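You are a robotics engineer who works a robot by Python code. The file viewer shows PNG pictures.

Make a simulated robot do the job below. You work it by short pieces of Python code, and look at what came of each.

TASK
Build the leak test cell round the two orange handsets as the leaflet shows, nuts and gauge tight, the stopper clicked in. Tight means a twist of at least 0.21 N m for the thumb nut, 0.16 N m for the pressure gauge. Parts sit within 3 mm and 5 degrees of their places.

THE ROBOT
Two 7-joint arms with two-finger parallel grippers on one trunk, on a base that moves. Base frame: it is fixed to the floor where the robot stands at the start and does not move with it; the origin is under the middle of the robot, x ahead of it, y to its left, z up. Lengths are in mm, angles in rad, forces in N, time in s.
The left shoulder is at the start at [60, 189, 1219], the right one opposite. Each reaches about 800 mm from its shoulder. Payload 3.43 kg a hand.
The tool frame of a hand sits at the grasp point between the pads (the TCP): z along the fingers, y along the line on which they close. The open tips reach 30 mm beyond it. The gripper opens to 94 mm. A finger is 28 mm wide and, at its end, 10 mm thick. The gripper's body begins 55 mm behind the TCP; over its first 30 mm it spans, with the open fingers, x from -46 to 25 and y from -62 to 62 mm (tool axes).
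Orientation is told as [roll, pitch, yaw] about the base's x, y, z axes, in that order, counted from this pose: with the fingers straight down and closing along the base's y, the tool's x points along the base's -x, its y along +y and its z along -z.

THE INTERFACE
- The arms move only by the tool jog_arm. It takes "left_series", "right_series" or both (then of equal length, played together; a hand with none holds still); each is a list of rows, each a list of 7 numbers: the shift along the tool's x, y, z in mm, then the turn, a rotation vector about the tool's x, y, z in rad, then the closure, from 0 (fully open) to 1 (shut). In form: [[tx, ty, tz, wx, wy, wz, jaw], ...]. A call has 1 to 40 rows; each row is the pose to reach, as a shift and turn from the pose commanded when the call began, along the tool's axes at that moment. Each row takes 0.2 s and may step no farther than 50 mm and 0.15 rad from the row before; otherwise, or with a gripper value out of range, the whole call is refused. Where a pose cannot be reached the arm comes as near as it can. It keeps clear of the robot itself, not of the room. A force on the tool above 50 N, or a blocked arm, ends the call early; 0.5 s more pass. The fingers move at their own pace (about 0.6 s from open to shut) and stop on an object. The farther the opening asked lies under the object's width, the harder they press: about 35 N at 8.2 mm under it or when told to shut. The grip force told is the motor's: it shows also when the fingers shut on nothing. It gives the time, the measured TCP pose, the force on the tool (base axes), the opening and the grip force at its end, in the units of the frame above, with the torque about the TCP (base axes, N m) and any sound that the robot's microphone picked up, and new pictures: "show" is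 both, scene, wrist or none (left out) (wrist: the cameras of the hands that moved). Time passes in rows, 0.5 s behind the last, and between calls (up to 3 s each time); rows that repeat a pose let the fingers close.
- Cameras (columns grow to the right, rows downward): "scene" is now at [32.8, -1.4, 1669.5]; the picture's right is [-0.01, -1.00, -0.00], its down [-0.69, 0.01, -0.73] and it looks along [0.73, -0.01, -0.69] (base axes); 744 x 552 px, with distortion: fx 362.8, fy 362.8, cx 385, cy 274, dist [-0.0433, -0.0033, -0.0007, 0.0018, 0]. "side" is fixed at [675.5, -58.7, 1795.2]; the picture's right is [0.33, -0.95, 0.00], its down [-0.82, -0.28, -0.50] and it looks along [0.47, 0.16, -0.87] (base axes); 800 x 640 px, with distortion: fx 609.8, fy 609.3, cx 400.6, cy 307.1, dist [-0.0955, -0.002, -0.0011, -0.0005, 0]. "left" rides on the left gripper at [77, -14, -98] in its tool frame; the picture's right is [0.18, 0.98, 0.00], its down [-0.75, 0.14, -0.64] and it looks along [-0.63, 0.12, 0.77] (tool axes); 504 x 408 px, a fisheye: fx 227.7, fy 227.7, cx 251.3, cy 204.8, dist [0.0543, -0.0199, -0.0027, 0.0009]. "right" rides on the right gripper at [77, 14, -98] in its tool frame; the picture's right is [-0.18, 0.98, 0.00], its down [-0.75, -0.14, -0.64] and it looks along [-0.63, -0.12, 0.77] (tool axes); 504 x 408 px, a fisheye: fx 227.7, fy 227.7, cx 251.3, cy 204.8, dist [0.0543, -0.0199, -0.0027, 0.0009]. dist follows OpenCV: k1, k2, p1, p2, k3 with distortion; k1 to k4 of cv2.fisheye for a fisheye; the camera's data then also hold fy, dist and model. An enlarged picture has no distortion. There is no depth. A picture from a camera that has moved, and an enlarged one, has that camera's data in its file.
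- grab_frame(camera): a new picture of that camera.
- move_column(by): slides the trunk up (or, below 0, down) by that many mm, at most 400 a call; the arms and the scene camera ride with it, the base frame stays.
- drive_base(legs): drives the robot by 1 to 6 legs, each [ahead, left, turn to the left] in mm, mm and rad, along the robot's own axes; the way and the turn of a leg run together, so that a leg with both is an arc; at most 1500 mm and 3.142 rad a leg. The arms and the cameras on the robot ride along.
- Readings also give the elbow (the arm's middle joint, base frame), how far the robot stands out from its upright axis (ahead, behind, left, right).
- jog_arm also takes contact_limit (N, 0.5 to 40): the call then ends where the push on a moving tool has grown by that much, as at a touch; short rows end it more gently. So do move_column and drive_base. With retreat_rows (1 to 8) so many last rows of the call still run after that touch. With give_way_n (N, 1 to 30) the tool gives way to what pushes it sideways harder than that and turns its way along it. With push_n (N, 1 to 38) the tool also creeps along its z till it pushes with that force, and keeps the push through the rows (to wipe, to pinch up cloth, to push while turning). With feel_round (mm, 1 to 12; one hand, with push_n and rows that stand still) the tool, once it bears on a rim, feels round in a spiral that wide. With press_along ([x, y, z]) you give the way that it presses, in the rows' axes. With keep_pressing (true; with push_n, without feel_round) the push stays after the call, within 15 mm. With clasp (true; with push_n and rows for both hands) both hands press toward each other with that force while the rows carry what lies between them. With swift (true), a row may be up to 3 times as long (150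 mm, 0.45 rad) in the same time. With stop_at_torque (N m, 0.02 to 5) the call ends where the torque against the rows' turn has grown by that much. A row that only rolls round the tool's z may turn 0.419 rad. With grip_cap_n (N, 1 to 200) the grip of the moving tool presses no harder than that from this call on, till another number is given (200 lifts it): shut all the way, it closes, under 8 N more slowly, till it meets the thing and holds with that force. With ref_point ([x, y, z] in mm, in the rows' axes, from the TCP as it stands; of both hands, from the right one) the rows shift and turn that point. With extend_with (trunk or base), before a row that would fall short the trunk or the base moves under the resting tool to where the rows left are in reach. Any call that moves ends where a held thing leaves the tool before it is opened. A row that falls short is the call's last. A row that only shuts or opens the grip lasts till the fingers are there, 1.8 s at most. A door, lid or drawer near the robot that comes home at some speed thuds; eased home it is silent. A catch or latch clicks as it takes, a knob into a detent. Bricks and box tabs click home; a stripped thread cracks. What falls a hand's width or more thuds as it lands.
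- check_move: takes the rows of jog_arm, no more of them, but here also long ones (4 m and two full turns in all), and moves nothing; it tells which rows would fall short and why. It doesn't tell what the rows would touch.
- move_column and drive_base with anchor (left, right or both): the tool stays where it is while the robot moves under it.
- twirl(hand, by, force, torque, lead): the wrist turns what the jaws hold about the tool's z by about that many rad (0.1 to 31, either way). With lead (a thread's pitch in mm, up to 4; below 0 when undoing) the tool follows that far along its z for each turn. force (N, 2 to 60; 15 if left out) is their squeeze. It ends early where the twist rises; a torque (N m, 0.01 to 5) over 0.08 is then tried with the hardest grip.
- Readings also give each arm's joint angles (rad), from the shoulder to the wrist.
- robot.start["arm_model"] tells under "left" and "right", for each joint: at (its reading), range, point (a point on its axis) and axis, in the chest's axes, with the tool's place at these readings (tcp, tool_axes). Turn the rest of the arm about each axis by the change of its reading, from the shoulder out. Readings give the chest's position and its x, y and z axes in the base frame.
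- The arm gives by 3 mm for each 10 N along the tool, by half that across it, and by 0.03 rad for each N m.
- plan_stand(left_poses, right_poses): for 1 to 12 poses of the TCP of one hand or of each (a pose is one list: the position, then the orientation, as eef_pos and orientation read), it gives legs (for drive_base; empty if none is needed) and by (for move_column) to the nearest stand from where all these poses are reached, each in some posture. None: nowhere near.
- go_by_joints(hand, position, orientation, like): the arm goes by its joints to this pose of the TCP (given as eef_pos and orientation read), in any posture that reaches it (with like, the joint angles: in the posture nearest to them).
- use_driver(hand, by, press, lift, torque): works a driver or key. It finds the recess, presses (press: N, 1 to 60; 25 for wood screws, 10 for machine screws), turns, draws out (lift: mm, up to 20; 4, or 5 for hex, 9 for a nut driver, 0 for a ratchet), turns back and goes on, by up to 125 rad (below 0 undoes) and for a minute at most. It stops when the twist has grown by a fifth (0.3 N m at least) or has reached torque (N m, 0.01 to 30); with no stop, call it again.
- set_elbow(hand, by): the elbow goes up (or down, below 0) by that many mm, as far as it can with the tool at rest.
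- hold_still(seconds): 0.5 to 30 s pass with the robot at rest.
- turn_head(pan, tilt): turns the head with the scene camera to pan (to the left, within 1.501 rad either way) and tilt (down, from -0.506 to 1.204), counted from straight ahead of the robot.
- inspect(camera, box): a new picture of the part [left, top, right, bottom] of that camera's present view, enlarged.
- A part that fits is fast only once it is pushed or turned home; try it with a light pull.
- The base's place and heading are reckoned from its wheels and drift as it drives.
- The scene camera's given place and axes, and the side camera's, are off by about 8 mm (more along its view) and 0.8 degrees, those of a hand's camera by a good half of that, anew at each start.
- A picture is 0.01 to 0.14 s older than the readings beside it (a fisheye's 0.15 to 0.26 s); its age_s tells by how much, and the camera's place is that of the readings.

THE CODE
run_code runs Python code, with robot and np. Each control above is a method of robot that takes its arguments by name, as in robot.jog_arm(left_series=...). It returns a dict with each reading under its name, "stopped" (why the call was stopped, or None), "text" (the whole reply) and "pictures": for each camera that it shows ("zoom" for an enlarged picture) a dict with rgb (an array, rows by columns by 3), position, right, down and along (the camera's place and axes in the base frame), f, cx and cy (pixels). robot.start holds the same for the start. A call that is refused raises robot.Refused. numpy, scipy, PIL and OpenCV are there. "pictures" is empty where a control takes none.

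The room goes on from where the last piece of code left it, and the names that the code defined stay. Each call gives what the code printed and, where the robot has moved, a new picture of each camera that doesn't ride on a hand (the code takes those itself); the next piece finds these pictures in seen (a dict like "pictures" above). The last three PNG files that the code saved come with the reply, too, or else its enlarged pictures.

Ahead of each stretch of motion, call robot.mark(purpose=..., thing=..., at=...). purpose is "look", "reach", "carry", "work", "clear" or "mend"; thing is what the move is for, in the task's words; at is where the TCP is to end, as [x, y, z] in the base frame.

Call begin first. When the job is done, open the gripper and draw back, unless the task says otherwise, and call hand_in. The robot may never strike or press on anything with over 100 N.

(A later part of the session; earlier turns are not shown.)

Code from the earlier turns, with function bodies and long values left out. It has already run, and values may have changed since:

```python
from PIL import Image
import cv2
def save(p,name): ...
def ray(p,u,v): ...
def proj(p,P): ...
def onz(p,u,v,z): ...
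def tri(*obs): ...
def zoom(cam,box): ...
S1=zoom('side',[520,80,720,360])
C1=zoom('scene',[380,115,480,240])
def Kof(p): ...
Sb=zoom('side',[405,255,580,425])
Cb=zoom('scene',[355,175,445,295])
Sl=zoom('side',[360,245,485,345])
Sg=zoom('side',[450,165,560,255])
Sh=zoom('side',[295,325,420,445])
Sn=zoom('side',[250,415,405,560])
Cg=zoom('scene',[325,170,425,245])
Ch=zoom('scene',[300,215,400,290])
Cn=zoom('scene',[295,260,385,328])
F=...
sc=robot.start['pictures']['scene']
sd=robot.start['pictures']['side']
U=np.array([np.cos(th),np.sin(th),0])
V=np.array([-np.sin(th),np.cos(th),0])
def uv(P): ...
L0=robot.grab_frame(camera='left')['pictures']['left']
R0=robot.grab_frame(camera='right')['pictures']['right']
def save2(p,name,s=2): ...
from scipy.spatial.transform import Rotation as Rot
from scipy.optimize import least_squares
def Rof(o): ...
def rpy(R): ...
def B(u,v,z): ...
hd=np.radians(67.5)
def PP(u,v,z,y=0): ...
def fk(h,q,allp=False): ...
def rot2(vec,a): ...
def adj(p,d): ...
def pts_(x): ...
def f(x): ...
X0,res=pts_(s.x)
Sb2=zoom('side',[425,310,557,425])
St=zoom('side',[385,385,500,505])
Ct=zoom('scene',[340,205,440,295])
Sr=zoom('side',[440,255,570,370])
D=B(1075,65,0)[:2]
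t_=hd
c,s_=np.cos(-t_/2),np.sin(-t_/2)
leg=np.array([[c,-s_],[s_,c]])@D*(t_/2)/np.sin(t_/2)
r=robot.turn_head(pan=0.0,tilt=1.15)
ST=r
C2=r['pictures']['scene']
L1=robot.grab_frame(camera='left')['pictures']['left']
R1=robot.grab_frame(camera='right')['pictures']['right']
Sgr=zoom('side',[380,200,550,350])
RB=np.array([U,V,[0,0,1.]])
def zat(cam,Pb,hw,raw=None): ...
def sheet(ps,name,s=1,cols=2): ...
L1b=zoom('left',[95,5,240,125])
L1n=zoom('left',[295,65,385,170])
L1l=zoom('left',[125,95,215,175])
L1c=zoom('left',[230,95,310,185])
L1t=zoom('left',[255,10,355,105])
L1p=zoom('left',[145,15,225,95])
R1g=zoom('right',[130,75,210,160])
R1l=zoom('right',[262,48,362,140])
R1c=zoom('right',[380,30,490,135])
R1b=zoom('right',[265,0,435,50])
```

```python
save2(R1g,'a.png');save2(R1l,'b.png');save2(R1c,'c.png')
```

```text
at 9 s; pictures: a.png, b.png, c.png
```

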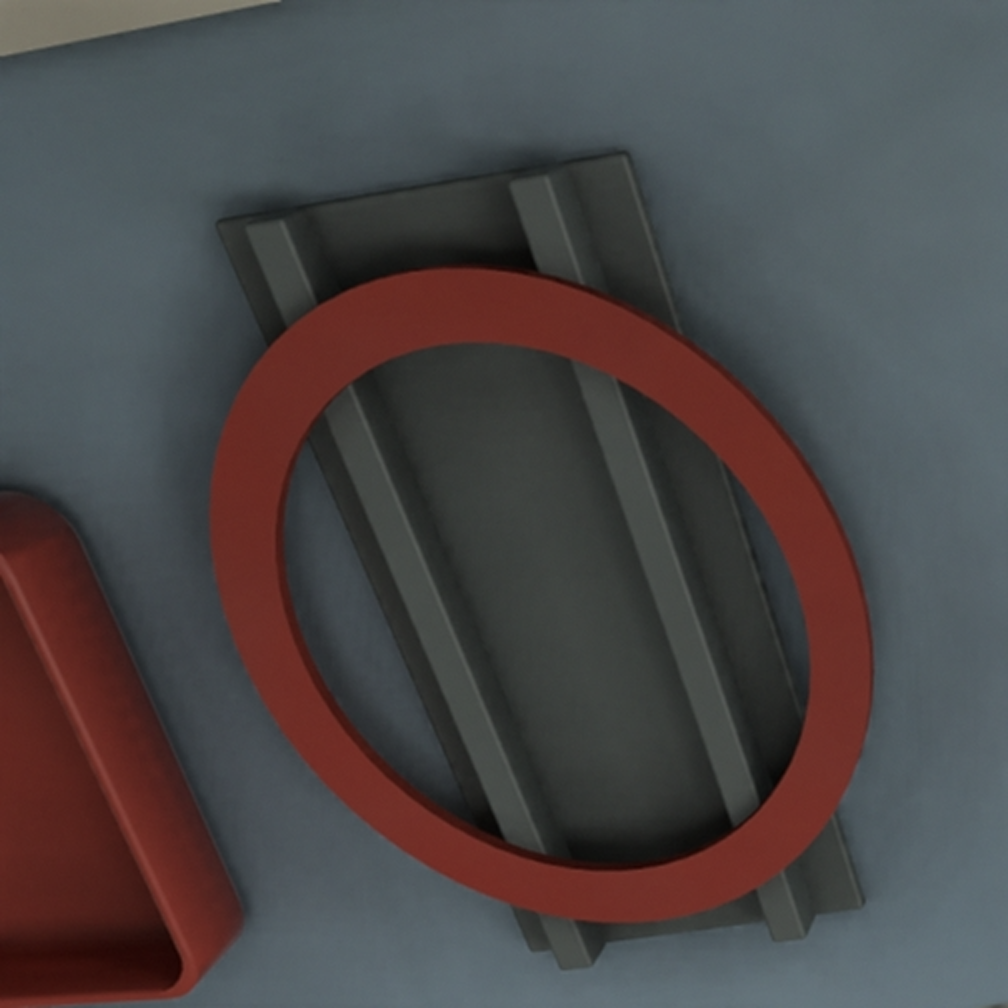

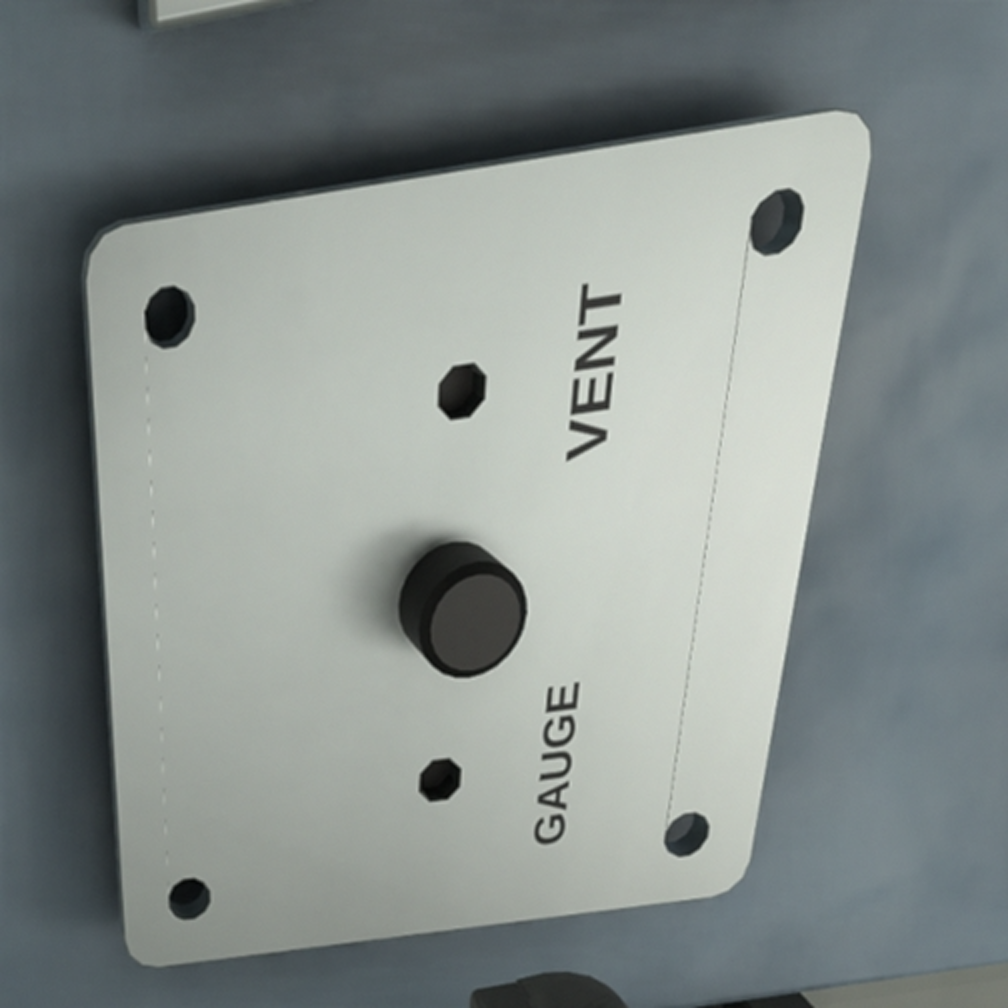

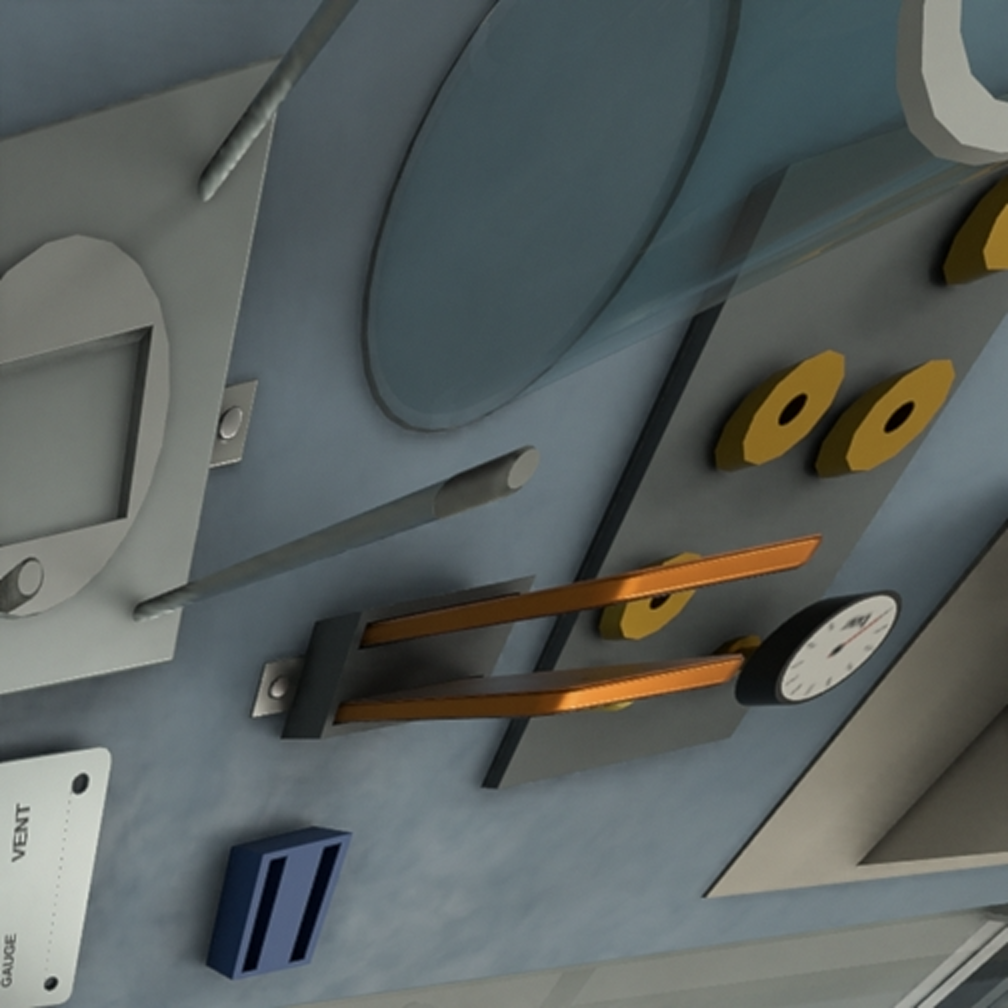

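```python
C2b=zoom('scene',[335,255,459,347]);C2l=zoom('scene',[400,225,530,315]);C2n=zoom('scene',[235,250,360,345]);C2m=zoom('scene',[315,222,439,314])
save(C2b,'a.png');save(C2l,'b.png');save(C2n,'c.png')
```

```text
at 9 s; pictures: a.png, b.png, c.png
```

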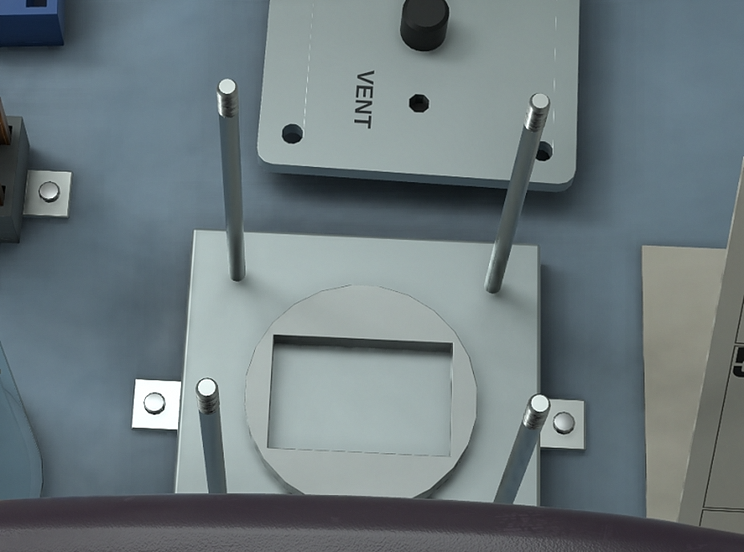

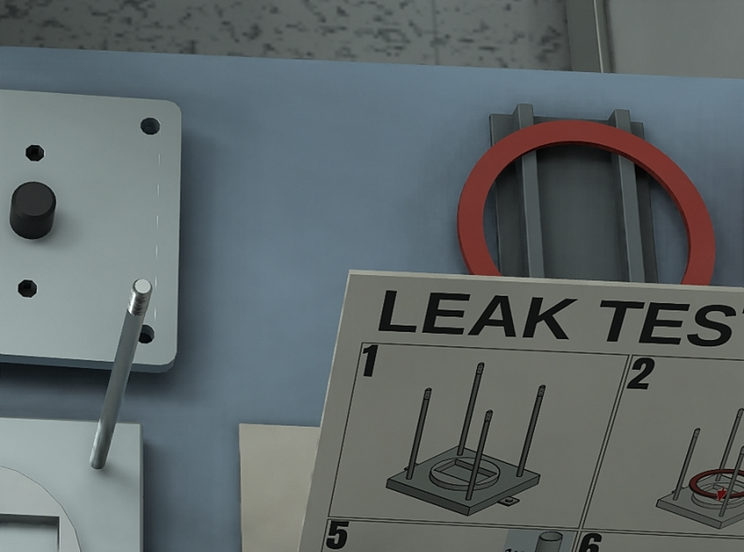

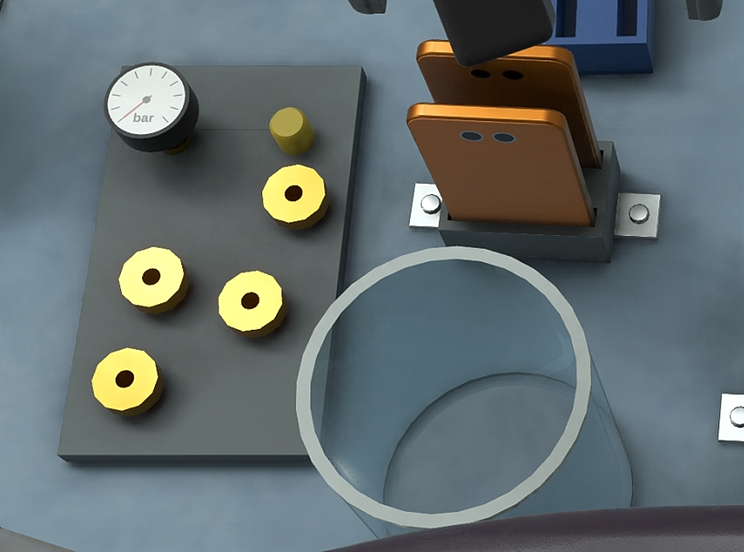

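```python
from scipy.sparse import lil_matrix
STN={}
def tag(st,cam,*ps,old=False):
    for p in ps: p['st']=st
    p=ps[0];Rm=RB@np.stack([p['right'],p['down'],p['along']],1);Rm=Rot.from_matrix(Rm).as_matrix()
    STN[st]=dict(cam=cam,old=old,t=RB@p['position'],R=Rm,d=np.zeros(6))
tag('side','side',sd,S1,Sb,Sl,Sg,Sh,Sn,Sb2,St,Sr,Sgr,old=True);tag('C0','scene',sc,C1,Cb,Cg,Ch,Cn,Ct,old=True)
tag('L1','left',L1,L1b,L1n,L1l,L1c,L1t,L1p);tag('R1','right',R1,R1g,R1l,R1c,R1b);tag('C2','scene',C2,C2b,C2l,C2n,C2m)
MNT={c:np.zeros(6) for c in('side','scene','left','right')};DR=np.zeros(3)
OBS=[]
def add(p,s=1,sig=1.0,**kw):
    for k,(a,b) in kw.items():
        OBS.append((k,p['st'],((a+.5)/s-.5-p['cx'])/p['f'],((b+.5)/s-.5-p['cy'])/p['f'],sig/p['f']*(0.7 if s==1 else 0.55)))
for k,o in F.items():
    if k[0]=='h' and k[1] in '12': continue
    for p,a,b in o: add(p,sig=2.5 if k[:2] in('gs','gr','lf','tc') or k.endswith('b') else 1,**{k:(a,b)})
add(Sb2,pk1=(413,146),pk2=(259,313),pk3=(389,413),pk4=(543,243),rodC_t=(536,262),bscr2=(560,122))
add(St,bscr=(474,94))
add(L1b,2,rodB_t=(141,224),rodC_t=(764,407),rodA_t=(320,877),rodD_t=(759.5,968),pk4=(617,521),pk3=(833,580),pk2=(825,736),pk1=(629,687),bscr=(963,688),bscr2=(509,570),lid2=(562,910),lid3=(809,970),lidV=(688,981))
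add(L1n,2,n4=(668,390.5),n2=(412,511),n3=(556.5,585.5),n1=(287,700),stop=(267,823),gauge=(480,890.5),tr3=(819,262),tr1=(129,897),tr2=(375,172))
add(L1l,2,lid2=(251,268),lid3=(798,398.5),lid1=(297,750),lid4=(767.5,846.5),lidV=(531,425),rodD_t=(686,401),knob=(501,622))
add(R1l,2,lid2=(170,316.5),lid3=(777,221),lid1=(189.5,898),lid4=(686.5,834),lidV=(462,391),lidG=(440,779),knob=(476,622))
add(R1g,2,sig=2.5,gs2=(627,153),gs1=(863,904),gr1=(561,968),gr2=(774,940))
add(R1c,2,rodD_t=(522,467),rodA_t=(29,578),pk3=(153,325),pk2=(127,518),bscr=(232,422),n2=(793,410),n3=(899,418),gauge=(838,650),cr3=(352,832),cr2=(262,853),cr1=(231,979),cr4=(307,961),tr1=(497,787))
add(C2b,rodD_t=(226.5,86.5),rodA_t=(540.5,101.5),rodC_t=(207,387),rodB_t=(539.5,403.5),pk2=(273,335),pk1=(453,343),pk4=(450,457),pk3=(267,448),bscr=(154,402),bscr2=(563.5,422),lid3=(292,133.5),lidV=(419,103))
add(C2l,lid1=(150,126),lidG=(35,153),knob=(33,198));add(C2l,sig=2.5,gs1=(490,114),gr2=(532,104),gr1=(629,110))
add(C2n,n1=(293.5,193),n2=(250,301),n3=(151,276.5),n4=(124.5,378.5),gauge=(146.5,99.5),stop=(288,122),tr1=(361,66),tr3=(57,456))
PTS={k:uv(v) for k,v in X0.items()};PTS.update(pk3=np.array([1051,354,822.]),pk4=np.array([1129,354,822.]),bscr2=np.array([1182,380,795.]))
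def pose(st,mnt=None,dr=None,d=None):
    S=STN[st];mnt=MNT[S['cam']] if mnt is None else mnt;dr=DR if dr is None else dr;d=S['d'] if d is None else d
    t=S['t']+S['R']@mnt[:3]+d[:3];R=Rot.from_rotvec(d[3:]).as_matrix()@S['R']@Rot.from_rotvec(mnt[3:]).as_matrix()
    if S['old']:
        Q=Rot.from_rotvec([0,0,dr[2]]).as_matrix();c=np.array([1070,88,0]);t=Q@(t-c)+c+[dr[0],dr[1],0];R=Q@R
    return t,R
GR=[['rodA_t','rodB_t','rodC_t','rodD_t'],['lid1','lid2','lid3','lid4','lidG','lidV'],['cr1','cr2','cr3','cr4'],['tr1','tr2','tr3','tr4'],['n1','n2','n3','n4'],['pk1','pk2','pk3','pk4'],['hsscr','bscr','bscr2'],['cr3b','cr4b','hs2b','tc1','tc2']]
EXTRA=[]
SC6=np.array([1,1,1,.001,.001,.001])
def BA(verbose=True):
    global DR
    names=sorted({o[0] for o in OBS});ni={k:i for i,k in enumerate(names)};sts=sorted({o[1] for o in OBS});si={k:i for i,k in enumerate(sts)};cams=list(MNT)
    x0=np.r_[np.concatenate([MNT[c]/SC6 for c in cams]),DR/[1,1,.001],np.concatenate([STN[s]['d']/SC6 for s in sts]),np.concatenate([PTS[k] for k in names])]
    oi=np.array([ni[o[0]] for o in OBS]);os_=np.array([si[o[1]] for o in OBS]);xy=np.array([o[2:4] for o in OBS]);sg=np.array([o[4] for o in OBS])
    def un(x): return x[:24].reshape(4,6)*SC6,x[24:27]*[1,1,.001],x[27:27+6*len(sts)].reshape(-1,6)*SC6,x[27+6*len(sts):].reshape(-1,3)
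    def f(x):
        m,dr,d,P=un(x);T=[pose(s,m[cams.index(STN[s]['cam'])],dr,d[i]) for i,s in enumerate(sts)]
        t=np.array([a for a,b in T])[os_];R=np.array([b for a,b in T])[os_]
        c=np.einsum('nij,ni->nj',R,P[oi]-t);e=((c[:,:2]/c[:,2:]-xy)/sg[:,None]).ravel()
        res=[e/(1+(e/3)**2)**.25]
        for i,cn in enumerate(cams): res.append(m[i]/([6,6,9,.009,.009,.009] if cn in('side','scene') else [3,3,4.5,.005,.005,.005]))
        res.append(dr/[20,20,.02]);res.append((d/[.4,.4,.4,.001,.001,.001]).ravel())
        for g_ in GR:
            z=P[[ni[k] for k in g_],2];res.append((z-z.mean())/(0.15 if 'tc1' not in g_ else 1))
        for r_ in 'ABD': res.append((P[ni['rod%s_t'%r_]]-P[ni['rod%s_b'%r_]])[:2]/.3)
        res.append((P[[ni[k] for k in GR[0]]].mean(0)-P[[ni[k] for k in GR[5]]].mean(0))[:2]/.1)
        for fn in EXTRA: res.append(np.atleast_1d(fn(lambda k:P[ni[k]],dict(zip(cams,m)))))
        return np.concatenate(res)
    s=least_squares(f,x0,method='lm');m,DR,d,P=un(s.x)
    for i,c in enumerate(cams): MNT[c]=m[i]
    for i,k in enumerate(sts): STN[k]['d']=d[i]
    for k in names: PTS[k]=P[ni[k]]
    sd_=np.sqrt(np.diag(np.linalg.pinv(s.jac.T@s.jac)));e=s.fun[:2*len(OBS)].reshape(-1,2)
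    if verbose:
        print('rms',e.std(),'drift',DR*[1,1,57.3],'bad',[(o[0],o[1],x.round(1)) for o,x in zip(OBS,e) if abs(x).max()>2.5])
        for i,c in enumerate(cams): print(c,m[i]/SC6,'+-',sd_[6*i:6*i+6])
        print('sd rodA',sd_[27+6*len(sts):].reshape(-1,3)[ni['rodA_t']])
BA()
for k in sorted(PTS): print(k,PTS[k])
```

```text
rms 0.5461881519462325 drift [12.27  2.27 -0.53] bad [('tr1', 'L1', array([-2.7, -0.6]))]
side [ -1.04   0.27 -10.06  -5.25  -1.53   2.48] +- [2.5  3.79 3.49 1.31 1.85 2.66]
scene [ -0.71  -5.52   3.     7.19   1.64 -17.22] +- [2.21 1.97 4.39 1.   1.76 2.22]
left [-0.46 -3.5   2.17 -1.1  -4.04  0.63] +- [2.12 1.94 2.46 1.23 2.03 2.14]
right [1.2  2.28 0.51 2.22 0.21 2.84] +- [2.16 1.94 2.84 1.36 2.05 2.21]
sd rodA [2.03 2.04 3.68]
bscr [1003.58  382.83  807.83]
bscr2 [1188.05  379.53  807.87]
cr1 [945.29 639.4  835.92]
cr2 [949.37 561.84 835.93]
cr3 [899.96 559.38 835.98]
cr3b [900.01 559.48 803.57]
cr4 [896.26 636.86 835.94]
cr4b [895.75 636.64 803.39]
gauge [719.45 512.95 859.06]
gr1 [1432.35  641.67  818.09]
gr2 [1382.57  643.89  817.52]
gs1 [1364.29  644.35  804.86]
gs2 [1358.65  495.69  806.1 ]
h1a [858.36 498.96 937.42]
h1b [920.39 498.89 933.96]
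h2a [858.7  468.02 937.61]
h2b [920.48 468.74 933.56]
hs1 [859.84 509.91 836.21]
hs2 [859.25 460.89 836.8 ]
hs2b [859.   460.55 803.51]
hsscr [847.07 485.62 807.82]
knob [1122.47  562.85  851.1 ]
lf0 [1226.34  425.37 1065.74]
lf1 [1647.57  418.11 1065.77]
lf2 [1645.98  265.9   801.63]
lf3 [1225.97  274.03  803.08]
lid1 [1182.69  618.48  828.22]
lid2 [1177.62  502.8   828.18]
lid3 [1061.98  507.72  828.24]
lid4 [1067.02  623.45  828.26]
lidG [1124.05  600.89  828.22]
lidV [1120.81  525.17  828.23]
n1 [786.47 479.6  829.71]
n2 [774.15 424.81 829.69]
n3 [726.11 435.2  829.69]
n4 [722.69 385.01 829.7 ]
pk1 [1135.93  406.21  834.05]
pk2 [1056.63  407.55  834.03]
pk3 [1055.85  356.32  834.07]
pk4 [1134.92  354.36  834.04]
rodA_b [1154.91  438.    822.77]
rodA_t [1154.9   438.06 1021.13]
rodB_b [1152.61  322.08  822.36]
rodB_t [1152.62  322.12 1021.19]
rodC_t [1036.85  324.24 1021.2 ]
rodD_b [1039.    440.03  823.29]
rodD_t [1038.96  440.1  1021.22]
stop [779.23 514.92 833.5 ]
tc1 [1670.05  232.72  803.23]
tc2 [1675.91  666.77  803.3 ]
tr1 [805.62 555.25 814.21]
tr2 [811.89 356.26 814.06]
tr3 [692.54 352.38 814.03]
tr4 [685.98 551.6  814.06]
at 9 s; pictures: none, as the robot has not moved
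```

```python
Lf1=zoom('left',[115,135,205,225]);Lf2=zoom('left',[295,160,385,250]);Rf1=zoom('right',[115,155,205,245]);Rf2=zoom('right',[295,130,385,220])
Lf0=zoom('left',[105,125,405,330]);Rf0=zoom('right',[95,125,395,330])
for p in(Lf1,Lf2,Lf0):p['st']='L1'
for p in(Rf1,Rf2,Rf0):p['st']='R1'
def tool(r,h): return RB@np.array(r[h+'_eef_pos']),RB@Rof(r[h+'_orientation'])
def pj(p,P):
    t,R=pose(p['st']);c=(np.atleast_2d(P)-t)@R
    if 'dist' in p:
        q=dict(p);q.update(position=t,right=R[:,0],down=R[:,1],along=R[:,2]);return proj(q,P)
    return c[:,:2]/c[:,2:]*p['f']+[p['cx'],p['cy']]
def ry(p,a,b,s=1):
    t,R=pose(p['st']);q=dict(p);q.update(position=t,right=R[:,0],down=R[:,1],along=R[:,2]);return ray(q,(a+.5)/s-.5,(b+.5)/s-.5)
def oz(p,a,b,z,s=1):
    o,d=ry(p,a,b,s);return o+d*(z-o[2])/d[2]
def draw(p,P=None,s=2,gain=1,lines=(),col=(255,0,0)):
    im=cv2.resize(np.clip(p['rgb']*float(gain),0,255).astype(np.uint8),None,fx=s,fy=s,interpolation=cv2.INTER_CUBIC)
    if P is not None:
        for q in (pj(p,P)+.5)*s-.5:
            if abs(q).max()<5000: cv2.circle(im,tuple(int(x*16) for x in q),32,col,-1,cv2.LINE_AA,4)
    for L in lines: cv2.polylines(im,[np.int32(np.clip(((pj(p,L)+.5)*s-.5),-9e3,9e3)*16)],False,(0,255,0),1,cv2.LINE_AA,4)
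    return im
for h,ps,n in(('left',(Lf1,Lf2),'a.png'),('right',(Rf1,Rf2),'b.png')):
    t,R=tool(ST,h);P=np.array([[x,y,z] for x in(-14,0,14) for y in(-47.1,47.1) for z in(30,0)])@R.T+t
    sheet([draw(p,P,gain=1.7) for p in ps],n)
sheet([draw(Lf0,gain=1.7),draw(Rf0,gain=1.7)],'c.png')
```

```text
at 9 s; pictures: none, as the robot has not moved
```

```python
def put(im,n): Image.fromarray(im).save(n)
t,R=tool(ST,'right');P=np.array([[x,y,z] for x in(-14,0,14) for y in(-47.1,47.1) for z in(30,0)])@R.T+t
put(draw(Rf1,P,gain=1.7),'a.png');put(draw(Rf2,P,gain=1.7),'b.png');put(draw(Rf0,P,gain=1.9),'c.png')
```

```text
at 9 s; pictures: a.png, b.png, c.png
```

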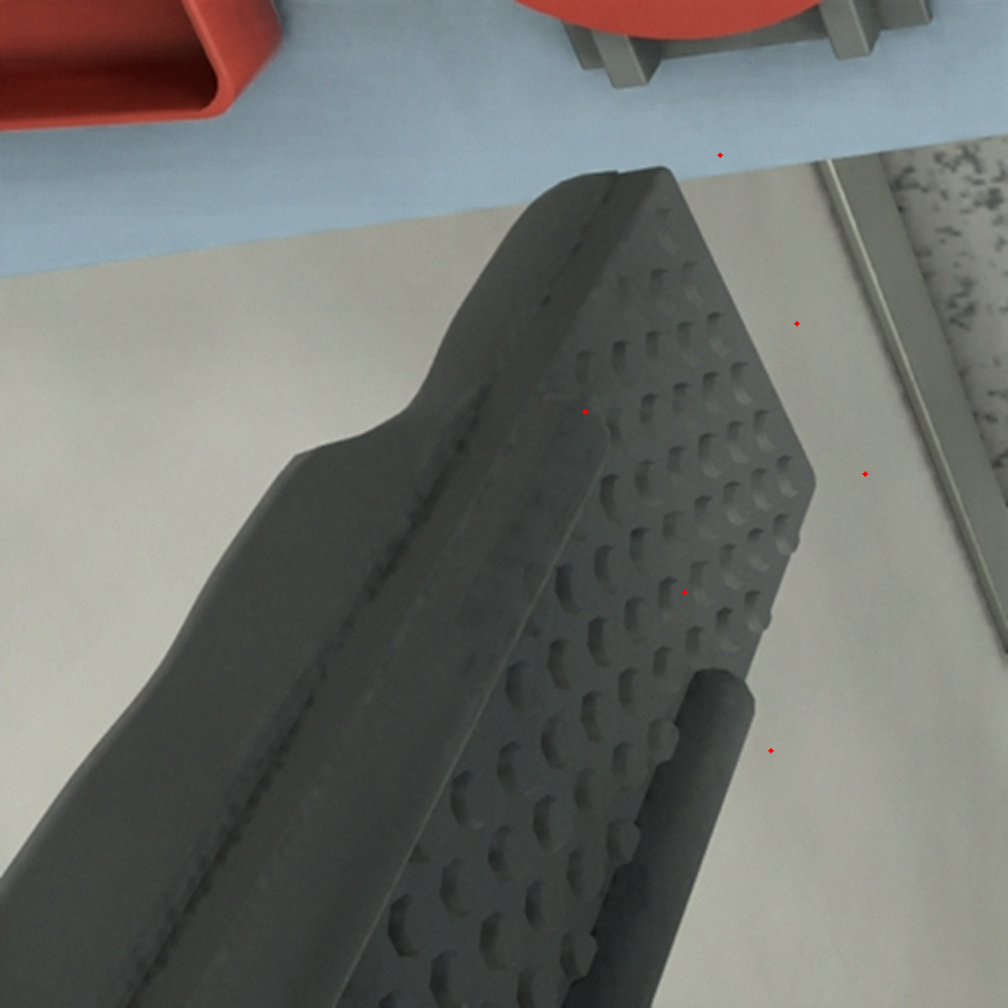

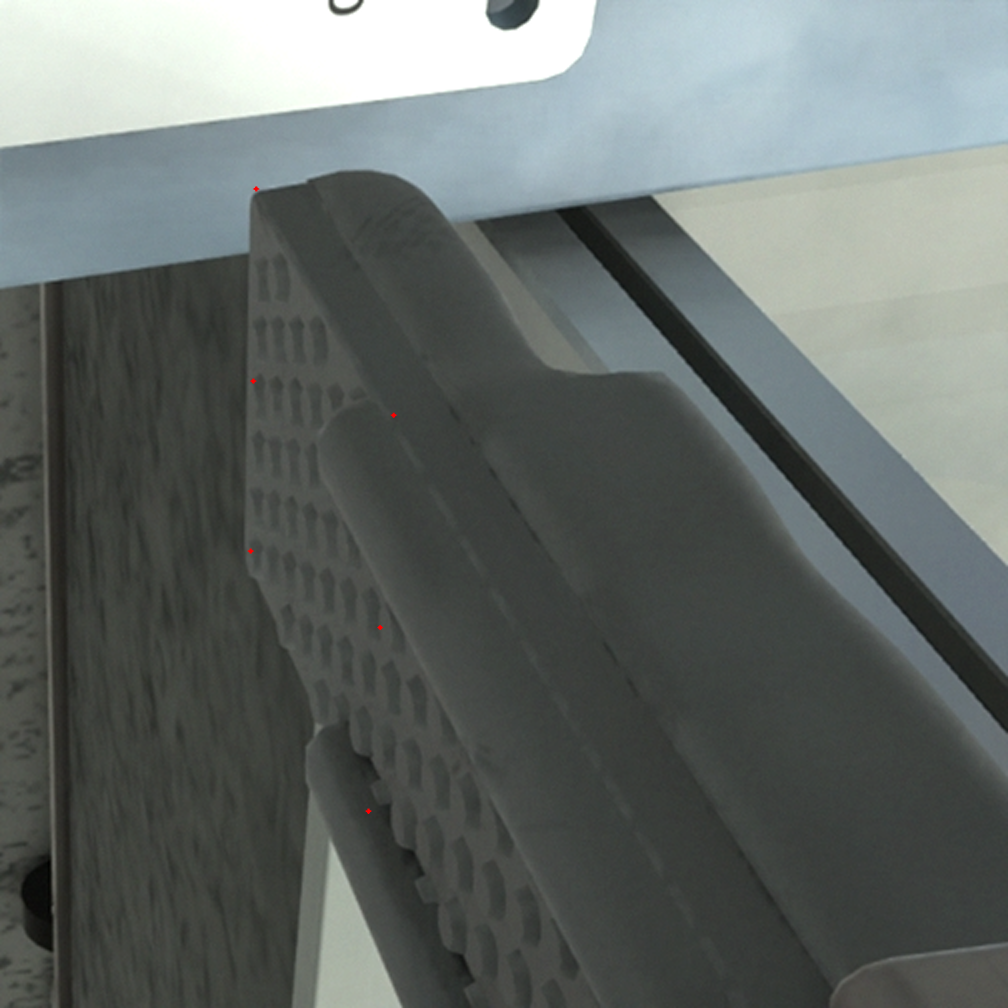

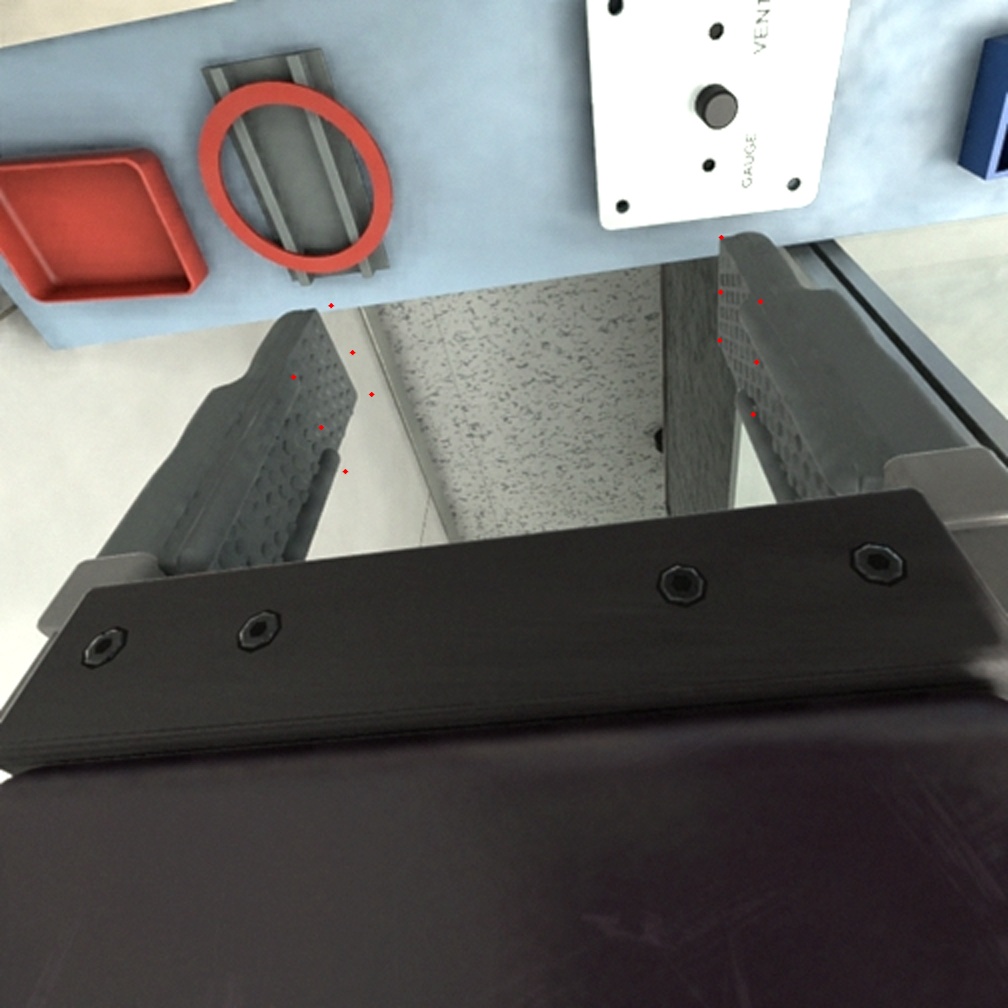

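```python
t,R=tool(ST,'left');P=np.array([[x,y,z] for x in(-14,0,14) for y in(-47.1,47.1) for z in(30,0)])@R.T+t
put(draw(Lf1,P,gain=1.7),'a.png');put(draw(Lf2,P,gain=1.7),'b.png');put(draw(Lf0,P,gain=1.9),'c.png')
```

```text
at 9 s; pictures: a.png, b.png, c.png
```

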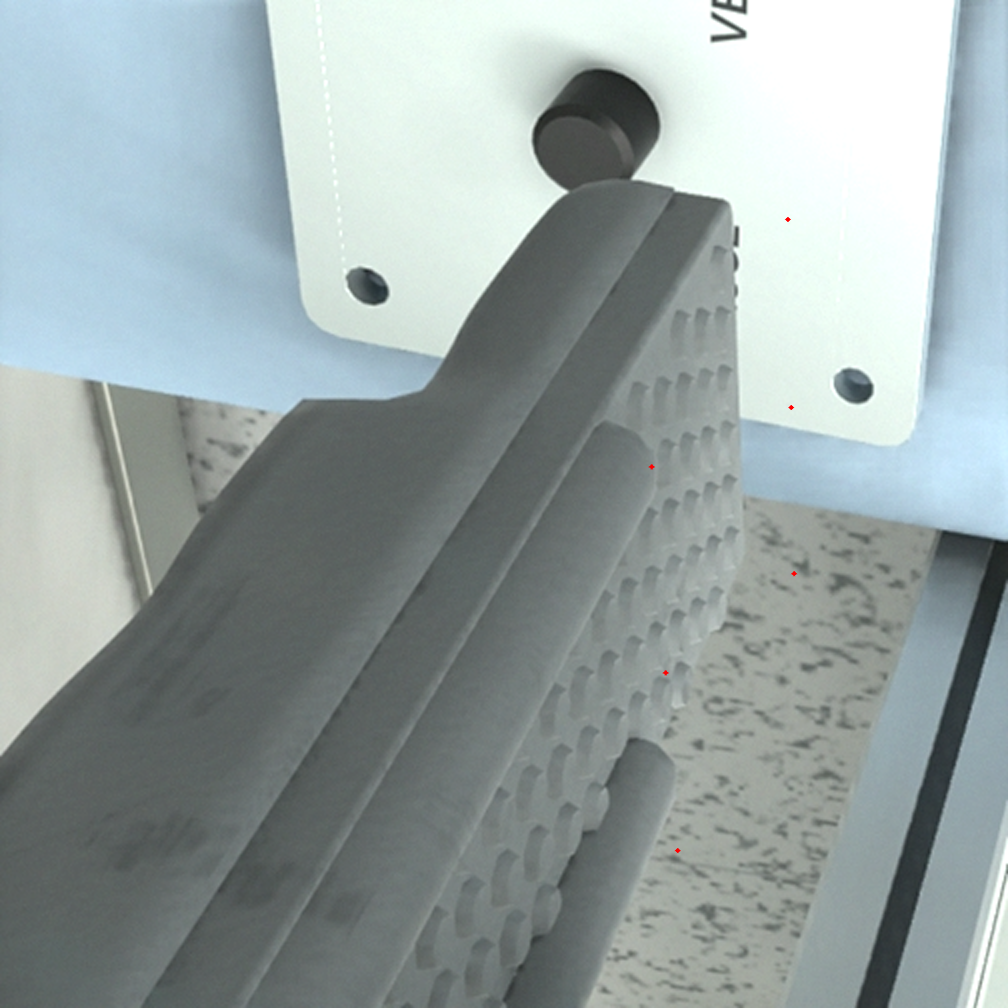

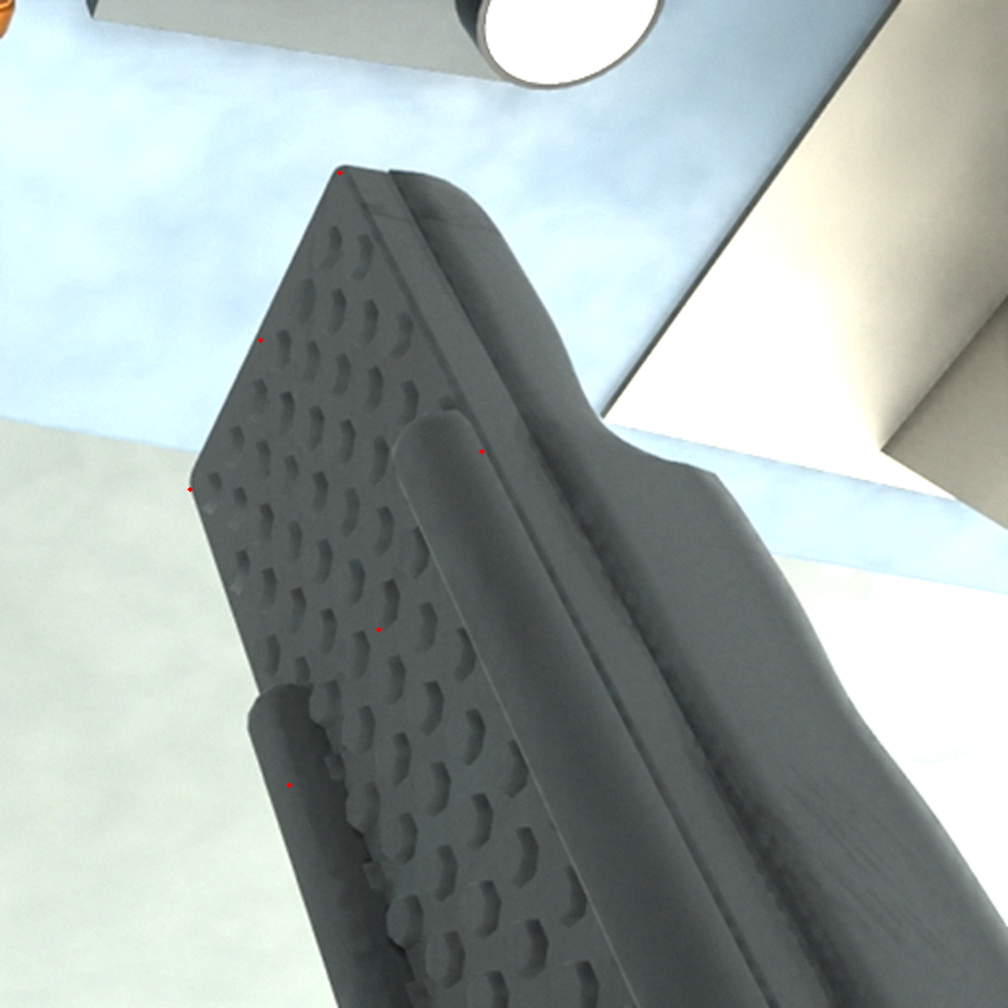

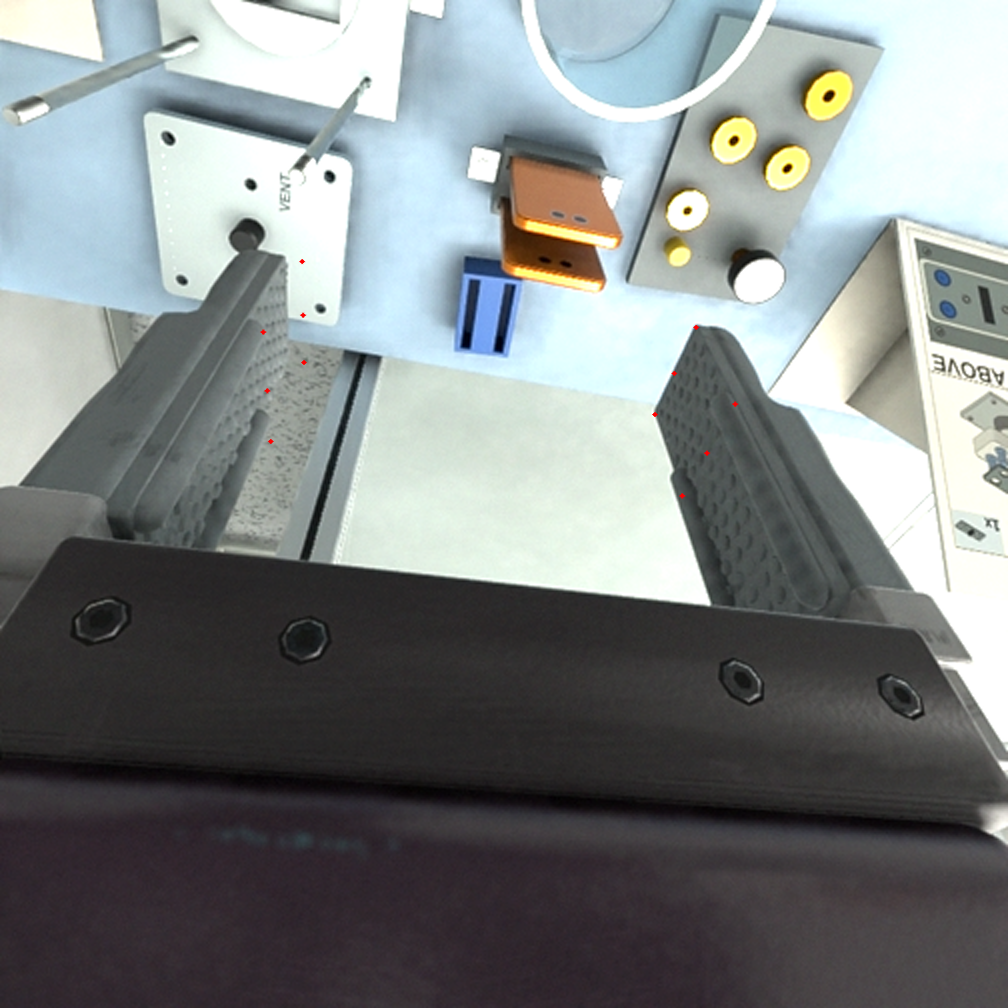

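```python
def camtool(r,h,p):
    R=Rof(r[h+'_orientation']);return R.T@(p['position']-np.array(r[h+'_eef_pos'])),R.T@np.stack([p['right'],p['down'],p['along']],1)
cs=[camtool(robot.start,'left',L0),camtool(ST,'left',L1),camtool(robot.start,'right',R0),camtool(ST,'right',R1)]
My=np.diag([1,-1,1.]);Mx=np.diag([-1,1,1.])
ts=[cs[0][0],cs[1][0],My@cs[2][0],My@cs[3][0]];Rs=[cs[0][1],cs[1][1],My@cs[2][1]@Mx,My@cs[3][1]@Mx]
print(np.array(ts),Rot.from_matrix(Rs).as_rotvec()*1000)
tL=np.mean(ts,0);RL=Rot.from_matrix(Rs).mean().as_matrix();TC={'left':(tL,RL),'right':(My@tL,My@RL@Mx)}
def nxy(p,a,b,s=2): return np.array([((a+.5)/s-.5-p['cx'])/p['f'],((b+.5)/s-.5-p['cy'])/p['f']])
GO=[('right',Rf1,'tip',(1,-1,1),667,165,2),('right',Rf1,'tip',(-1,-1,1),817,481,2),('right',Rf2,'tip',(1,1,1),252,191,2),('right',Rf2,'tip',(-1,1,1),245,562,3),
('left',Lf1,'tip',(1,-1,1),731,201,2),('left',Lf1,'tip',(-1,-1,1),745,562,3),('left',Lf2,'tip',(1,1,1),340,163,2),('left',Lf2,'tip',(-1,1,1),189,482,2),
('right',Rf0,'s1',(1,-1,1),104,647,1),('right',Rf0,'s2',(1,-1,1),259,630,1),('right',Rf0,'s2',(1,1,1),681.5,583.5,1),('right',Rf0,'s1',(1,1,1),878,563,1),
('left',Lf0,'s1',(1,-1,1),101.5,620,1),('left',Lf0,'s2',(1,-1,1),304,640,1),('left',Lf0,'s2',(1,1,1),741.5,680.5,1),('left',Lf0,'s1',(1,1,1),901,695,1)]
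PTS.update(tip=np.array([14,49,30.]),s1=np.array([23,43,-61.]),s2=np.array([23,24,-61.]))
def gripres(P,m):
    out=[]
    for h,p,k,sgn,a,b,sig in GO:
        t=TC[h][0]+TC[h][1]@m[h][:3];R=TC[h][1]@Rot.from_rotvec(m[h][3:]).as_matrix();c=(P(k)*sgn-t)@R
        out+=list((c[:2]/c[2]-nxy(p,a,b))*p['f']/(sig*.6))
    return np.r_[out,(P('tip')-[14,49,30])/[.4,2,.4]]
EXTRA[:]=[gripres]
XN=['tip','s1','s2']
def BA(verbose=True):
    global DR
    names=sorted({o[0] for o in OBS})+XN;ni={k:i for i,k in enumerate(names)};sts=sorted({o[1] for o in OBS});si={k:i for i,k in enumerate(sts)};cams=list(MNT)
    x0=np.r_[np.concatenate([MNT[c]/SC6 for c in cams]),DR/[1,1,.001],np.concatenate([STN[s]['d']/SC6 for s in sts]),np.concatenate([PTS[k] for k in names])]
    oi=np.array([ni[o[0]] for o in OBS]);os_=np.array([si[o[1]] for o in OBS]);xy=np.array([o[2:4] for o in OBS]);sg=np.array([o[4] for o in OBS])
    def un(x): return x[:24].reshape(4,6)*SC6,x[24:27]*[1,1,.001],x[27:27+6*len(sts)].reshape(-1,6)*SC6,x[27+6*len(sts):].reshape(-1,3)
    def f(x):
        m,dr,d,P=un(x);T=[pose(s,m[cams.index(STN[s]['cam'])],dr,d[i]) for i,s in enumerate(sts)]
        t=np.array([a for a,b in T])[os_];R=np.array([b for a,b in T])[os_]
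        c=np.einsum('nij,ni->nj',R,P[oi]-t);e=((c[:,:2]/c[:,2:]-xy)/sg[:,None]).ravel()
        res=[e/(1+(e/3)**2)**.25]
        for i,cn in enumerate(cams): res.append(m[i]/([6,6,9,.009,.009,.009] if cn in('side','scene') else [3,3,4.5,.005,.005,.005]))
        res.append(dr/[20,20,.02]);res.append((d/[.4,.4,.4,.001,.001,.001]).ravel())
        for g_ in GR:
            z=P[[ni[k] for k in g_],2];res.append((z-z.mean())/(0.15 if 'tc1' not in g_ else 1))
        for r_ in 'ABD': res.append((P[ni['rod%s_t'%r_]]-P[ni['rod%s_b'%r_]])[:2]/.3)
        res.append((P[[ni[k] for k in GR[0]]].mean(0)-P[[ni[k] for k in GR[5]]].mean(0))[:2]/.1)
        for fn in EXTRA: res.append(np.atleast_1d(fn(lambda k:P[ni[k]],dict(zip(cams,m)))))
        return np.concatenate(res)
    x=x0.copy()
    for it in range(7):
        r0=f(x);J=np.stack([(f(x+1e-3*np.eye(1,len(x),i)[0])-r0)/1e-3 for i in range(len(x))],1);Hh=J.T@J+1e-6*np.eye(len(x));dx=-np.linalg.solve(Hh,J.T@r0);x+=dx
        if abs(dx).max()<.02: break
    m,DR,d,P=un(x)
    for i,c in enumerate(cams): MNT[c]=m[i]
    for i,k in enumerate(sts): STN[k]['d']=d[i]
    for k in names: PTS[k]=P[ni[k]]
    sd_=np.sqrt(np.diag(np.linalg.inv(Hh)));e=f(x)[:2*len(OBS)].reshape(-1,2)
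    if verbose:
        print('rms',e.std(),'drift',DR*[1,1,57.3],'bad',[(o[0],o[1],x.round(1)) for o,x in zip(OBS,e) if abs(x).max()>2.5])
        for i,c in enumerate(cams): print(c,m[i]/SC6,'+-',sd_[6*i:6*i+6])
        print('sd rodA',sd_[27+6*len(sts):].reshape(-1,3)[ni['rodA_t']],'centre',np.mean([PTS[k] for k in GR[0]],0))
BA();print(gripres(PTS.get,MNT),[PTS[k] for k in XN])
for k in('pk1','cr3b','cr3','gr1','lid1','n1','lf0'):print(k,PTS[k])
```

```text
[[ 77.18 -14.78 -98.15]
 [ 78.27 -15.61 -99.32]
 [ 76.41 -13.82 -97.95]
 [ 78.04 -14.   -99.02]] [[-580.65 -483.56 1323.12]
 [-578.91 -480.06 1325.98]
 [-582.8  -484.06 1324.17]
 [-577.86 -481.11 1327.56]]
rms 0.5482305463908713 drift [13.21  1.1  -0.53] bad [('tr1', 'L1', array([-2.7, -0.6]))]
side [-2.28  0.88 -9.13 -5.53 -1.9   1.92] +- [1.62 2.07 1.99 1.26 1.51 1.91]
scene [ -1.39  -5.3    4.13   7.11   1.15 -17.71] +- [0.94 0.91 1.93 0.98 1.23 1.3 ]
left [ 0.34 -3.55  1.94 -1.36 -3.33  1.26] +- [0.16 0.38 1.95 1.11 1.09 0.99]
right [2.67 1.33 0.33 2.45 0.99 1.4 ] +- [0.18 0.43 1.98 1.18 1.13 1.  ]
sd rodA [0.4  1.12 2.14] centre [1094.64  380.68 1021.61]
[-0.2   0.1   0.56  1.15 -0.51 -0.15  0.18 -2.05 -0.02 -0.17 -0.26 -0.51  0.    0.36 -0.05  0.45  0.2  -0.14 -0.13  0.11  0.19  0.47 -0.12 -0.37
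 -0.14 -0.25  0.32 -0.75 -0.03  0.25  0.01  0.82  0.09 -0.19 -0.03] [array([14.04, 48.61, 29.99]), array([ 24.69,  40.2 , -65.41]), array([ 24.58,  22.11, -65.36])]
pk1 [1134.62  405.73  834.82]
cr3b [899.06 558.48 804.52]
cr3 [899.02 558.38 836.84]
gr1 [1430.01  640.76  819.07]
lid1 [1181.05  617.5   829.11]
n1 [785.83 478.72 830.61]
lf0 [1224.83  424.91 1066.05]
at 9 s; pictures: none, as the robot has not moved
```

```python
g=robot.grab_frame(camera='left');print([k for k in g],g['text'],g['pictures']['left']['position'],L1['position'])
g=robot.grab_frame(camera='scene');print(g['pictures']['scene']['position'],C2['position'],C2b['position'],C2['along'].tolist(),C2b['along'].tolist())
r=robot.hold_still(seconds=0.5);print(r['text'])
for h in('left','right'):
    p=robot.grab_frame(camera=h)['pictures'][h];a,b=camtool(r,h,p);print(p['position'],a,Rot.from_matrix(b).as_rotvec()*1000)
def ortho(p,c,z,half=80,res=6,gain=1):
    n=int(2*half*res);xs=(np.arange(n)-n/2)/res;Xg,Yg=np.meshgrid(c[0]+xs,c[1]-xs)
    q=pj(p,np.stack([Xg.ravel(),Yg.ravel(),np.full(n*n,z)],1)).reshape(n,n,2).astype(np.float32)
    return np.clip(cv2.remap(p['rgb'],q[...,0],q[...,1],cv2.INTER_CUBIC)*float(gain),0,255).astype(np.uint8)
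from scipy.ndimage import map_coordinates,gaussian_filter1d,gaussian_filter
def samp(p,P):
    q=pj(p,P.reshape(-1,3));im=p['rgb'].astype(float)
    return np.stack([map_coordinates(im[...,k],[q[:,1],q[:,0]],order=1,cval=np.nan) for k in range(3)],-1).reshape(*P.shape[:-1],3)
def circ(p,c,z,r,w=3,ang=(0,360),n=120,it=2,fixr=False):
    c=np.array(c[:2],float)
    for _ in range(it):
        a=np.radians(np.linspace(*ang,n,endpoint=False));rr=r+np.arange(-w,w,.05)
        P=np.stack([c[0]+np.outer(np.cos(a),rr),c[1]+np.outer(np.sin(a),rr),np.full((n,len(rr)),z)],-1)
        g=np.linalg.norm(gaussian_filter1d(samp(p,P),3,axis=1,order=1),axis=2);ok=np.isfinite(g).all(1);k=np.nan_to_num(g).argmax(1)
        E=P[np.arange(n),k,:2][ok]
        s=least_squares(lambda x:np.linalg.norm(E-x[:2],axis=1)-(r if fixr else x[2]),[*c,r],loss='cauchy',f_scale=.25);c=s.x[:2];r=s.x[2];w=min(w,1.2)
    return np.r_[c,r,np.median(abs(s.fun)),ok.mean()]
for z in(821,823,825):
  print(z,'gask',circ(R1g,(1400,567),z,64,4),circ(Sg,(1400,567),z,64,4,ang=(-60,110)),circ(R1g,(1400,567),z,52,4,ang=(130,300)),circ(Sg,(1400,567),z,52,4,ang=(120,290)))
cc=(1094.6,380.7)
print('boss',circ(L1p,cc,834.8,51,3),circ(Sb2,cc,834.8,51,3,ang=(-60,110)),circ(C2b,cc,834.8,51,3,ang=(0,180)))
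put(ortho(R1g,(1400,567),823,gain=1.5),'a.png');put(ortho(L1p,cc,834.8),'b.png');put(draw(L1t),'c.png')
```

```text
['stopped', 'text', 'taken', 'pictures'] taken [1028.4  -57.8 1293.7] [1028.4  -57.8 1293.7]
[1024.4 -324.1 1748.5] [1024.4 -324.1 1748.5] [1024.4 -324.1 1748.5] [0.151, 0.3791, -0.913] [0.151, 0.3791, -0.913]
clock: 9.6
left_eef_pos: [1043.0, 20.8, 1194.4]
left_orientation: [0.001, 0.0, 1.19]
left_wrist_force: [-0.7, 0.1, 0.5]
left_mean force: [-0.08, -0.1, 0.12]
left_ft_torque: [-0.04, 0.0, -0.01]
left_grip_width: 94.3
left_grasp_force: 0.1
left_joint angles: [-0.283, 0.173, 0.215, 2.241, 0.0, 0.513, 0.283]
left_elbow: [941.2, -109.3, 1621.4]
right_eef_pos: [1344.1, 23.3, 1138.3]
right_orientation: [0.0, 0.001, 1.191]
right_wrist_force: [0.5, 0.9, 0.3]
right_mean force: [-0.41, -0.13, 0.27]
right_ft_torque: [-0.03, -0.01, 0.04]
right_grip_width: 94.1
right_grasp_force: 0.0
right_joint angles: [-0.054, 0.527, 0.236, 1.824, 0.0, 0.555, 0.054]
right_elbow: [1290.3, -140.6, 1555.2]
trunk travel left (down, up): [-901.0, 89.0]
robot x, y, heading: [1022.2, -327.8, 1.192]
stands out: [494.0, 258.0, 270.0, 258.0]
chest position: [1022.3, -327.0, 1327.7]
chest axes: [[0.3705, 0.9288, -0.0015], [-0.9288, 0.3705, 0.0001], [0.0007, 0.0013, 1.0]]
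head pan, tilt: [0.0, 1.148]
[1028.5  -57.7 1293.7] [ 78.27 -15.61 -99.32] [-578.92 -479.92 1326.04]
[1302.2  -43.9 1237.4] [ 78.04  14.   -99.02] [-504.79 -606.28 1674.95]
821 gask [1400.28  568.78   64.19    0.06    1.  ] [1400.64  568.8    63.97    0.04    1.  ] [1400.36  568.78   52.02    0.03    1.  ] [1400.85  568.84   51.84    0.04    1.  ]
823 gask [1399.4   568.26   63.88    0.06    1.  ] [1399.13  568.06   63.84    0.05    1.  ] [1399.49  568.26   51.77    0.05    1.  ] [1399.33  568.1    51.73    0.04    1.  ]
825 gask [1398.53  567.73   63.57    0.05    1.  ] [1397.61  567.33   63.71    0.04    1.  ] [1398.61  567.73   51.52    0.03    1.  ] [1397.81  567.36   51.63    0.04    1.  ]
boss [1094.74  380.73   50.6     0.15    1.  ] [1094.8   380.88   50.52    0.15    1.  ] [1094.43  381.02   50.31    0.19    1.  ]
at 10 s; pictures: scene, side, a.png, b.png, c.png
```

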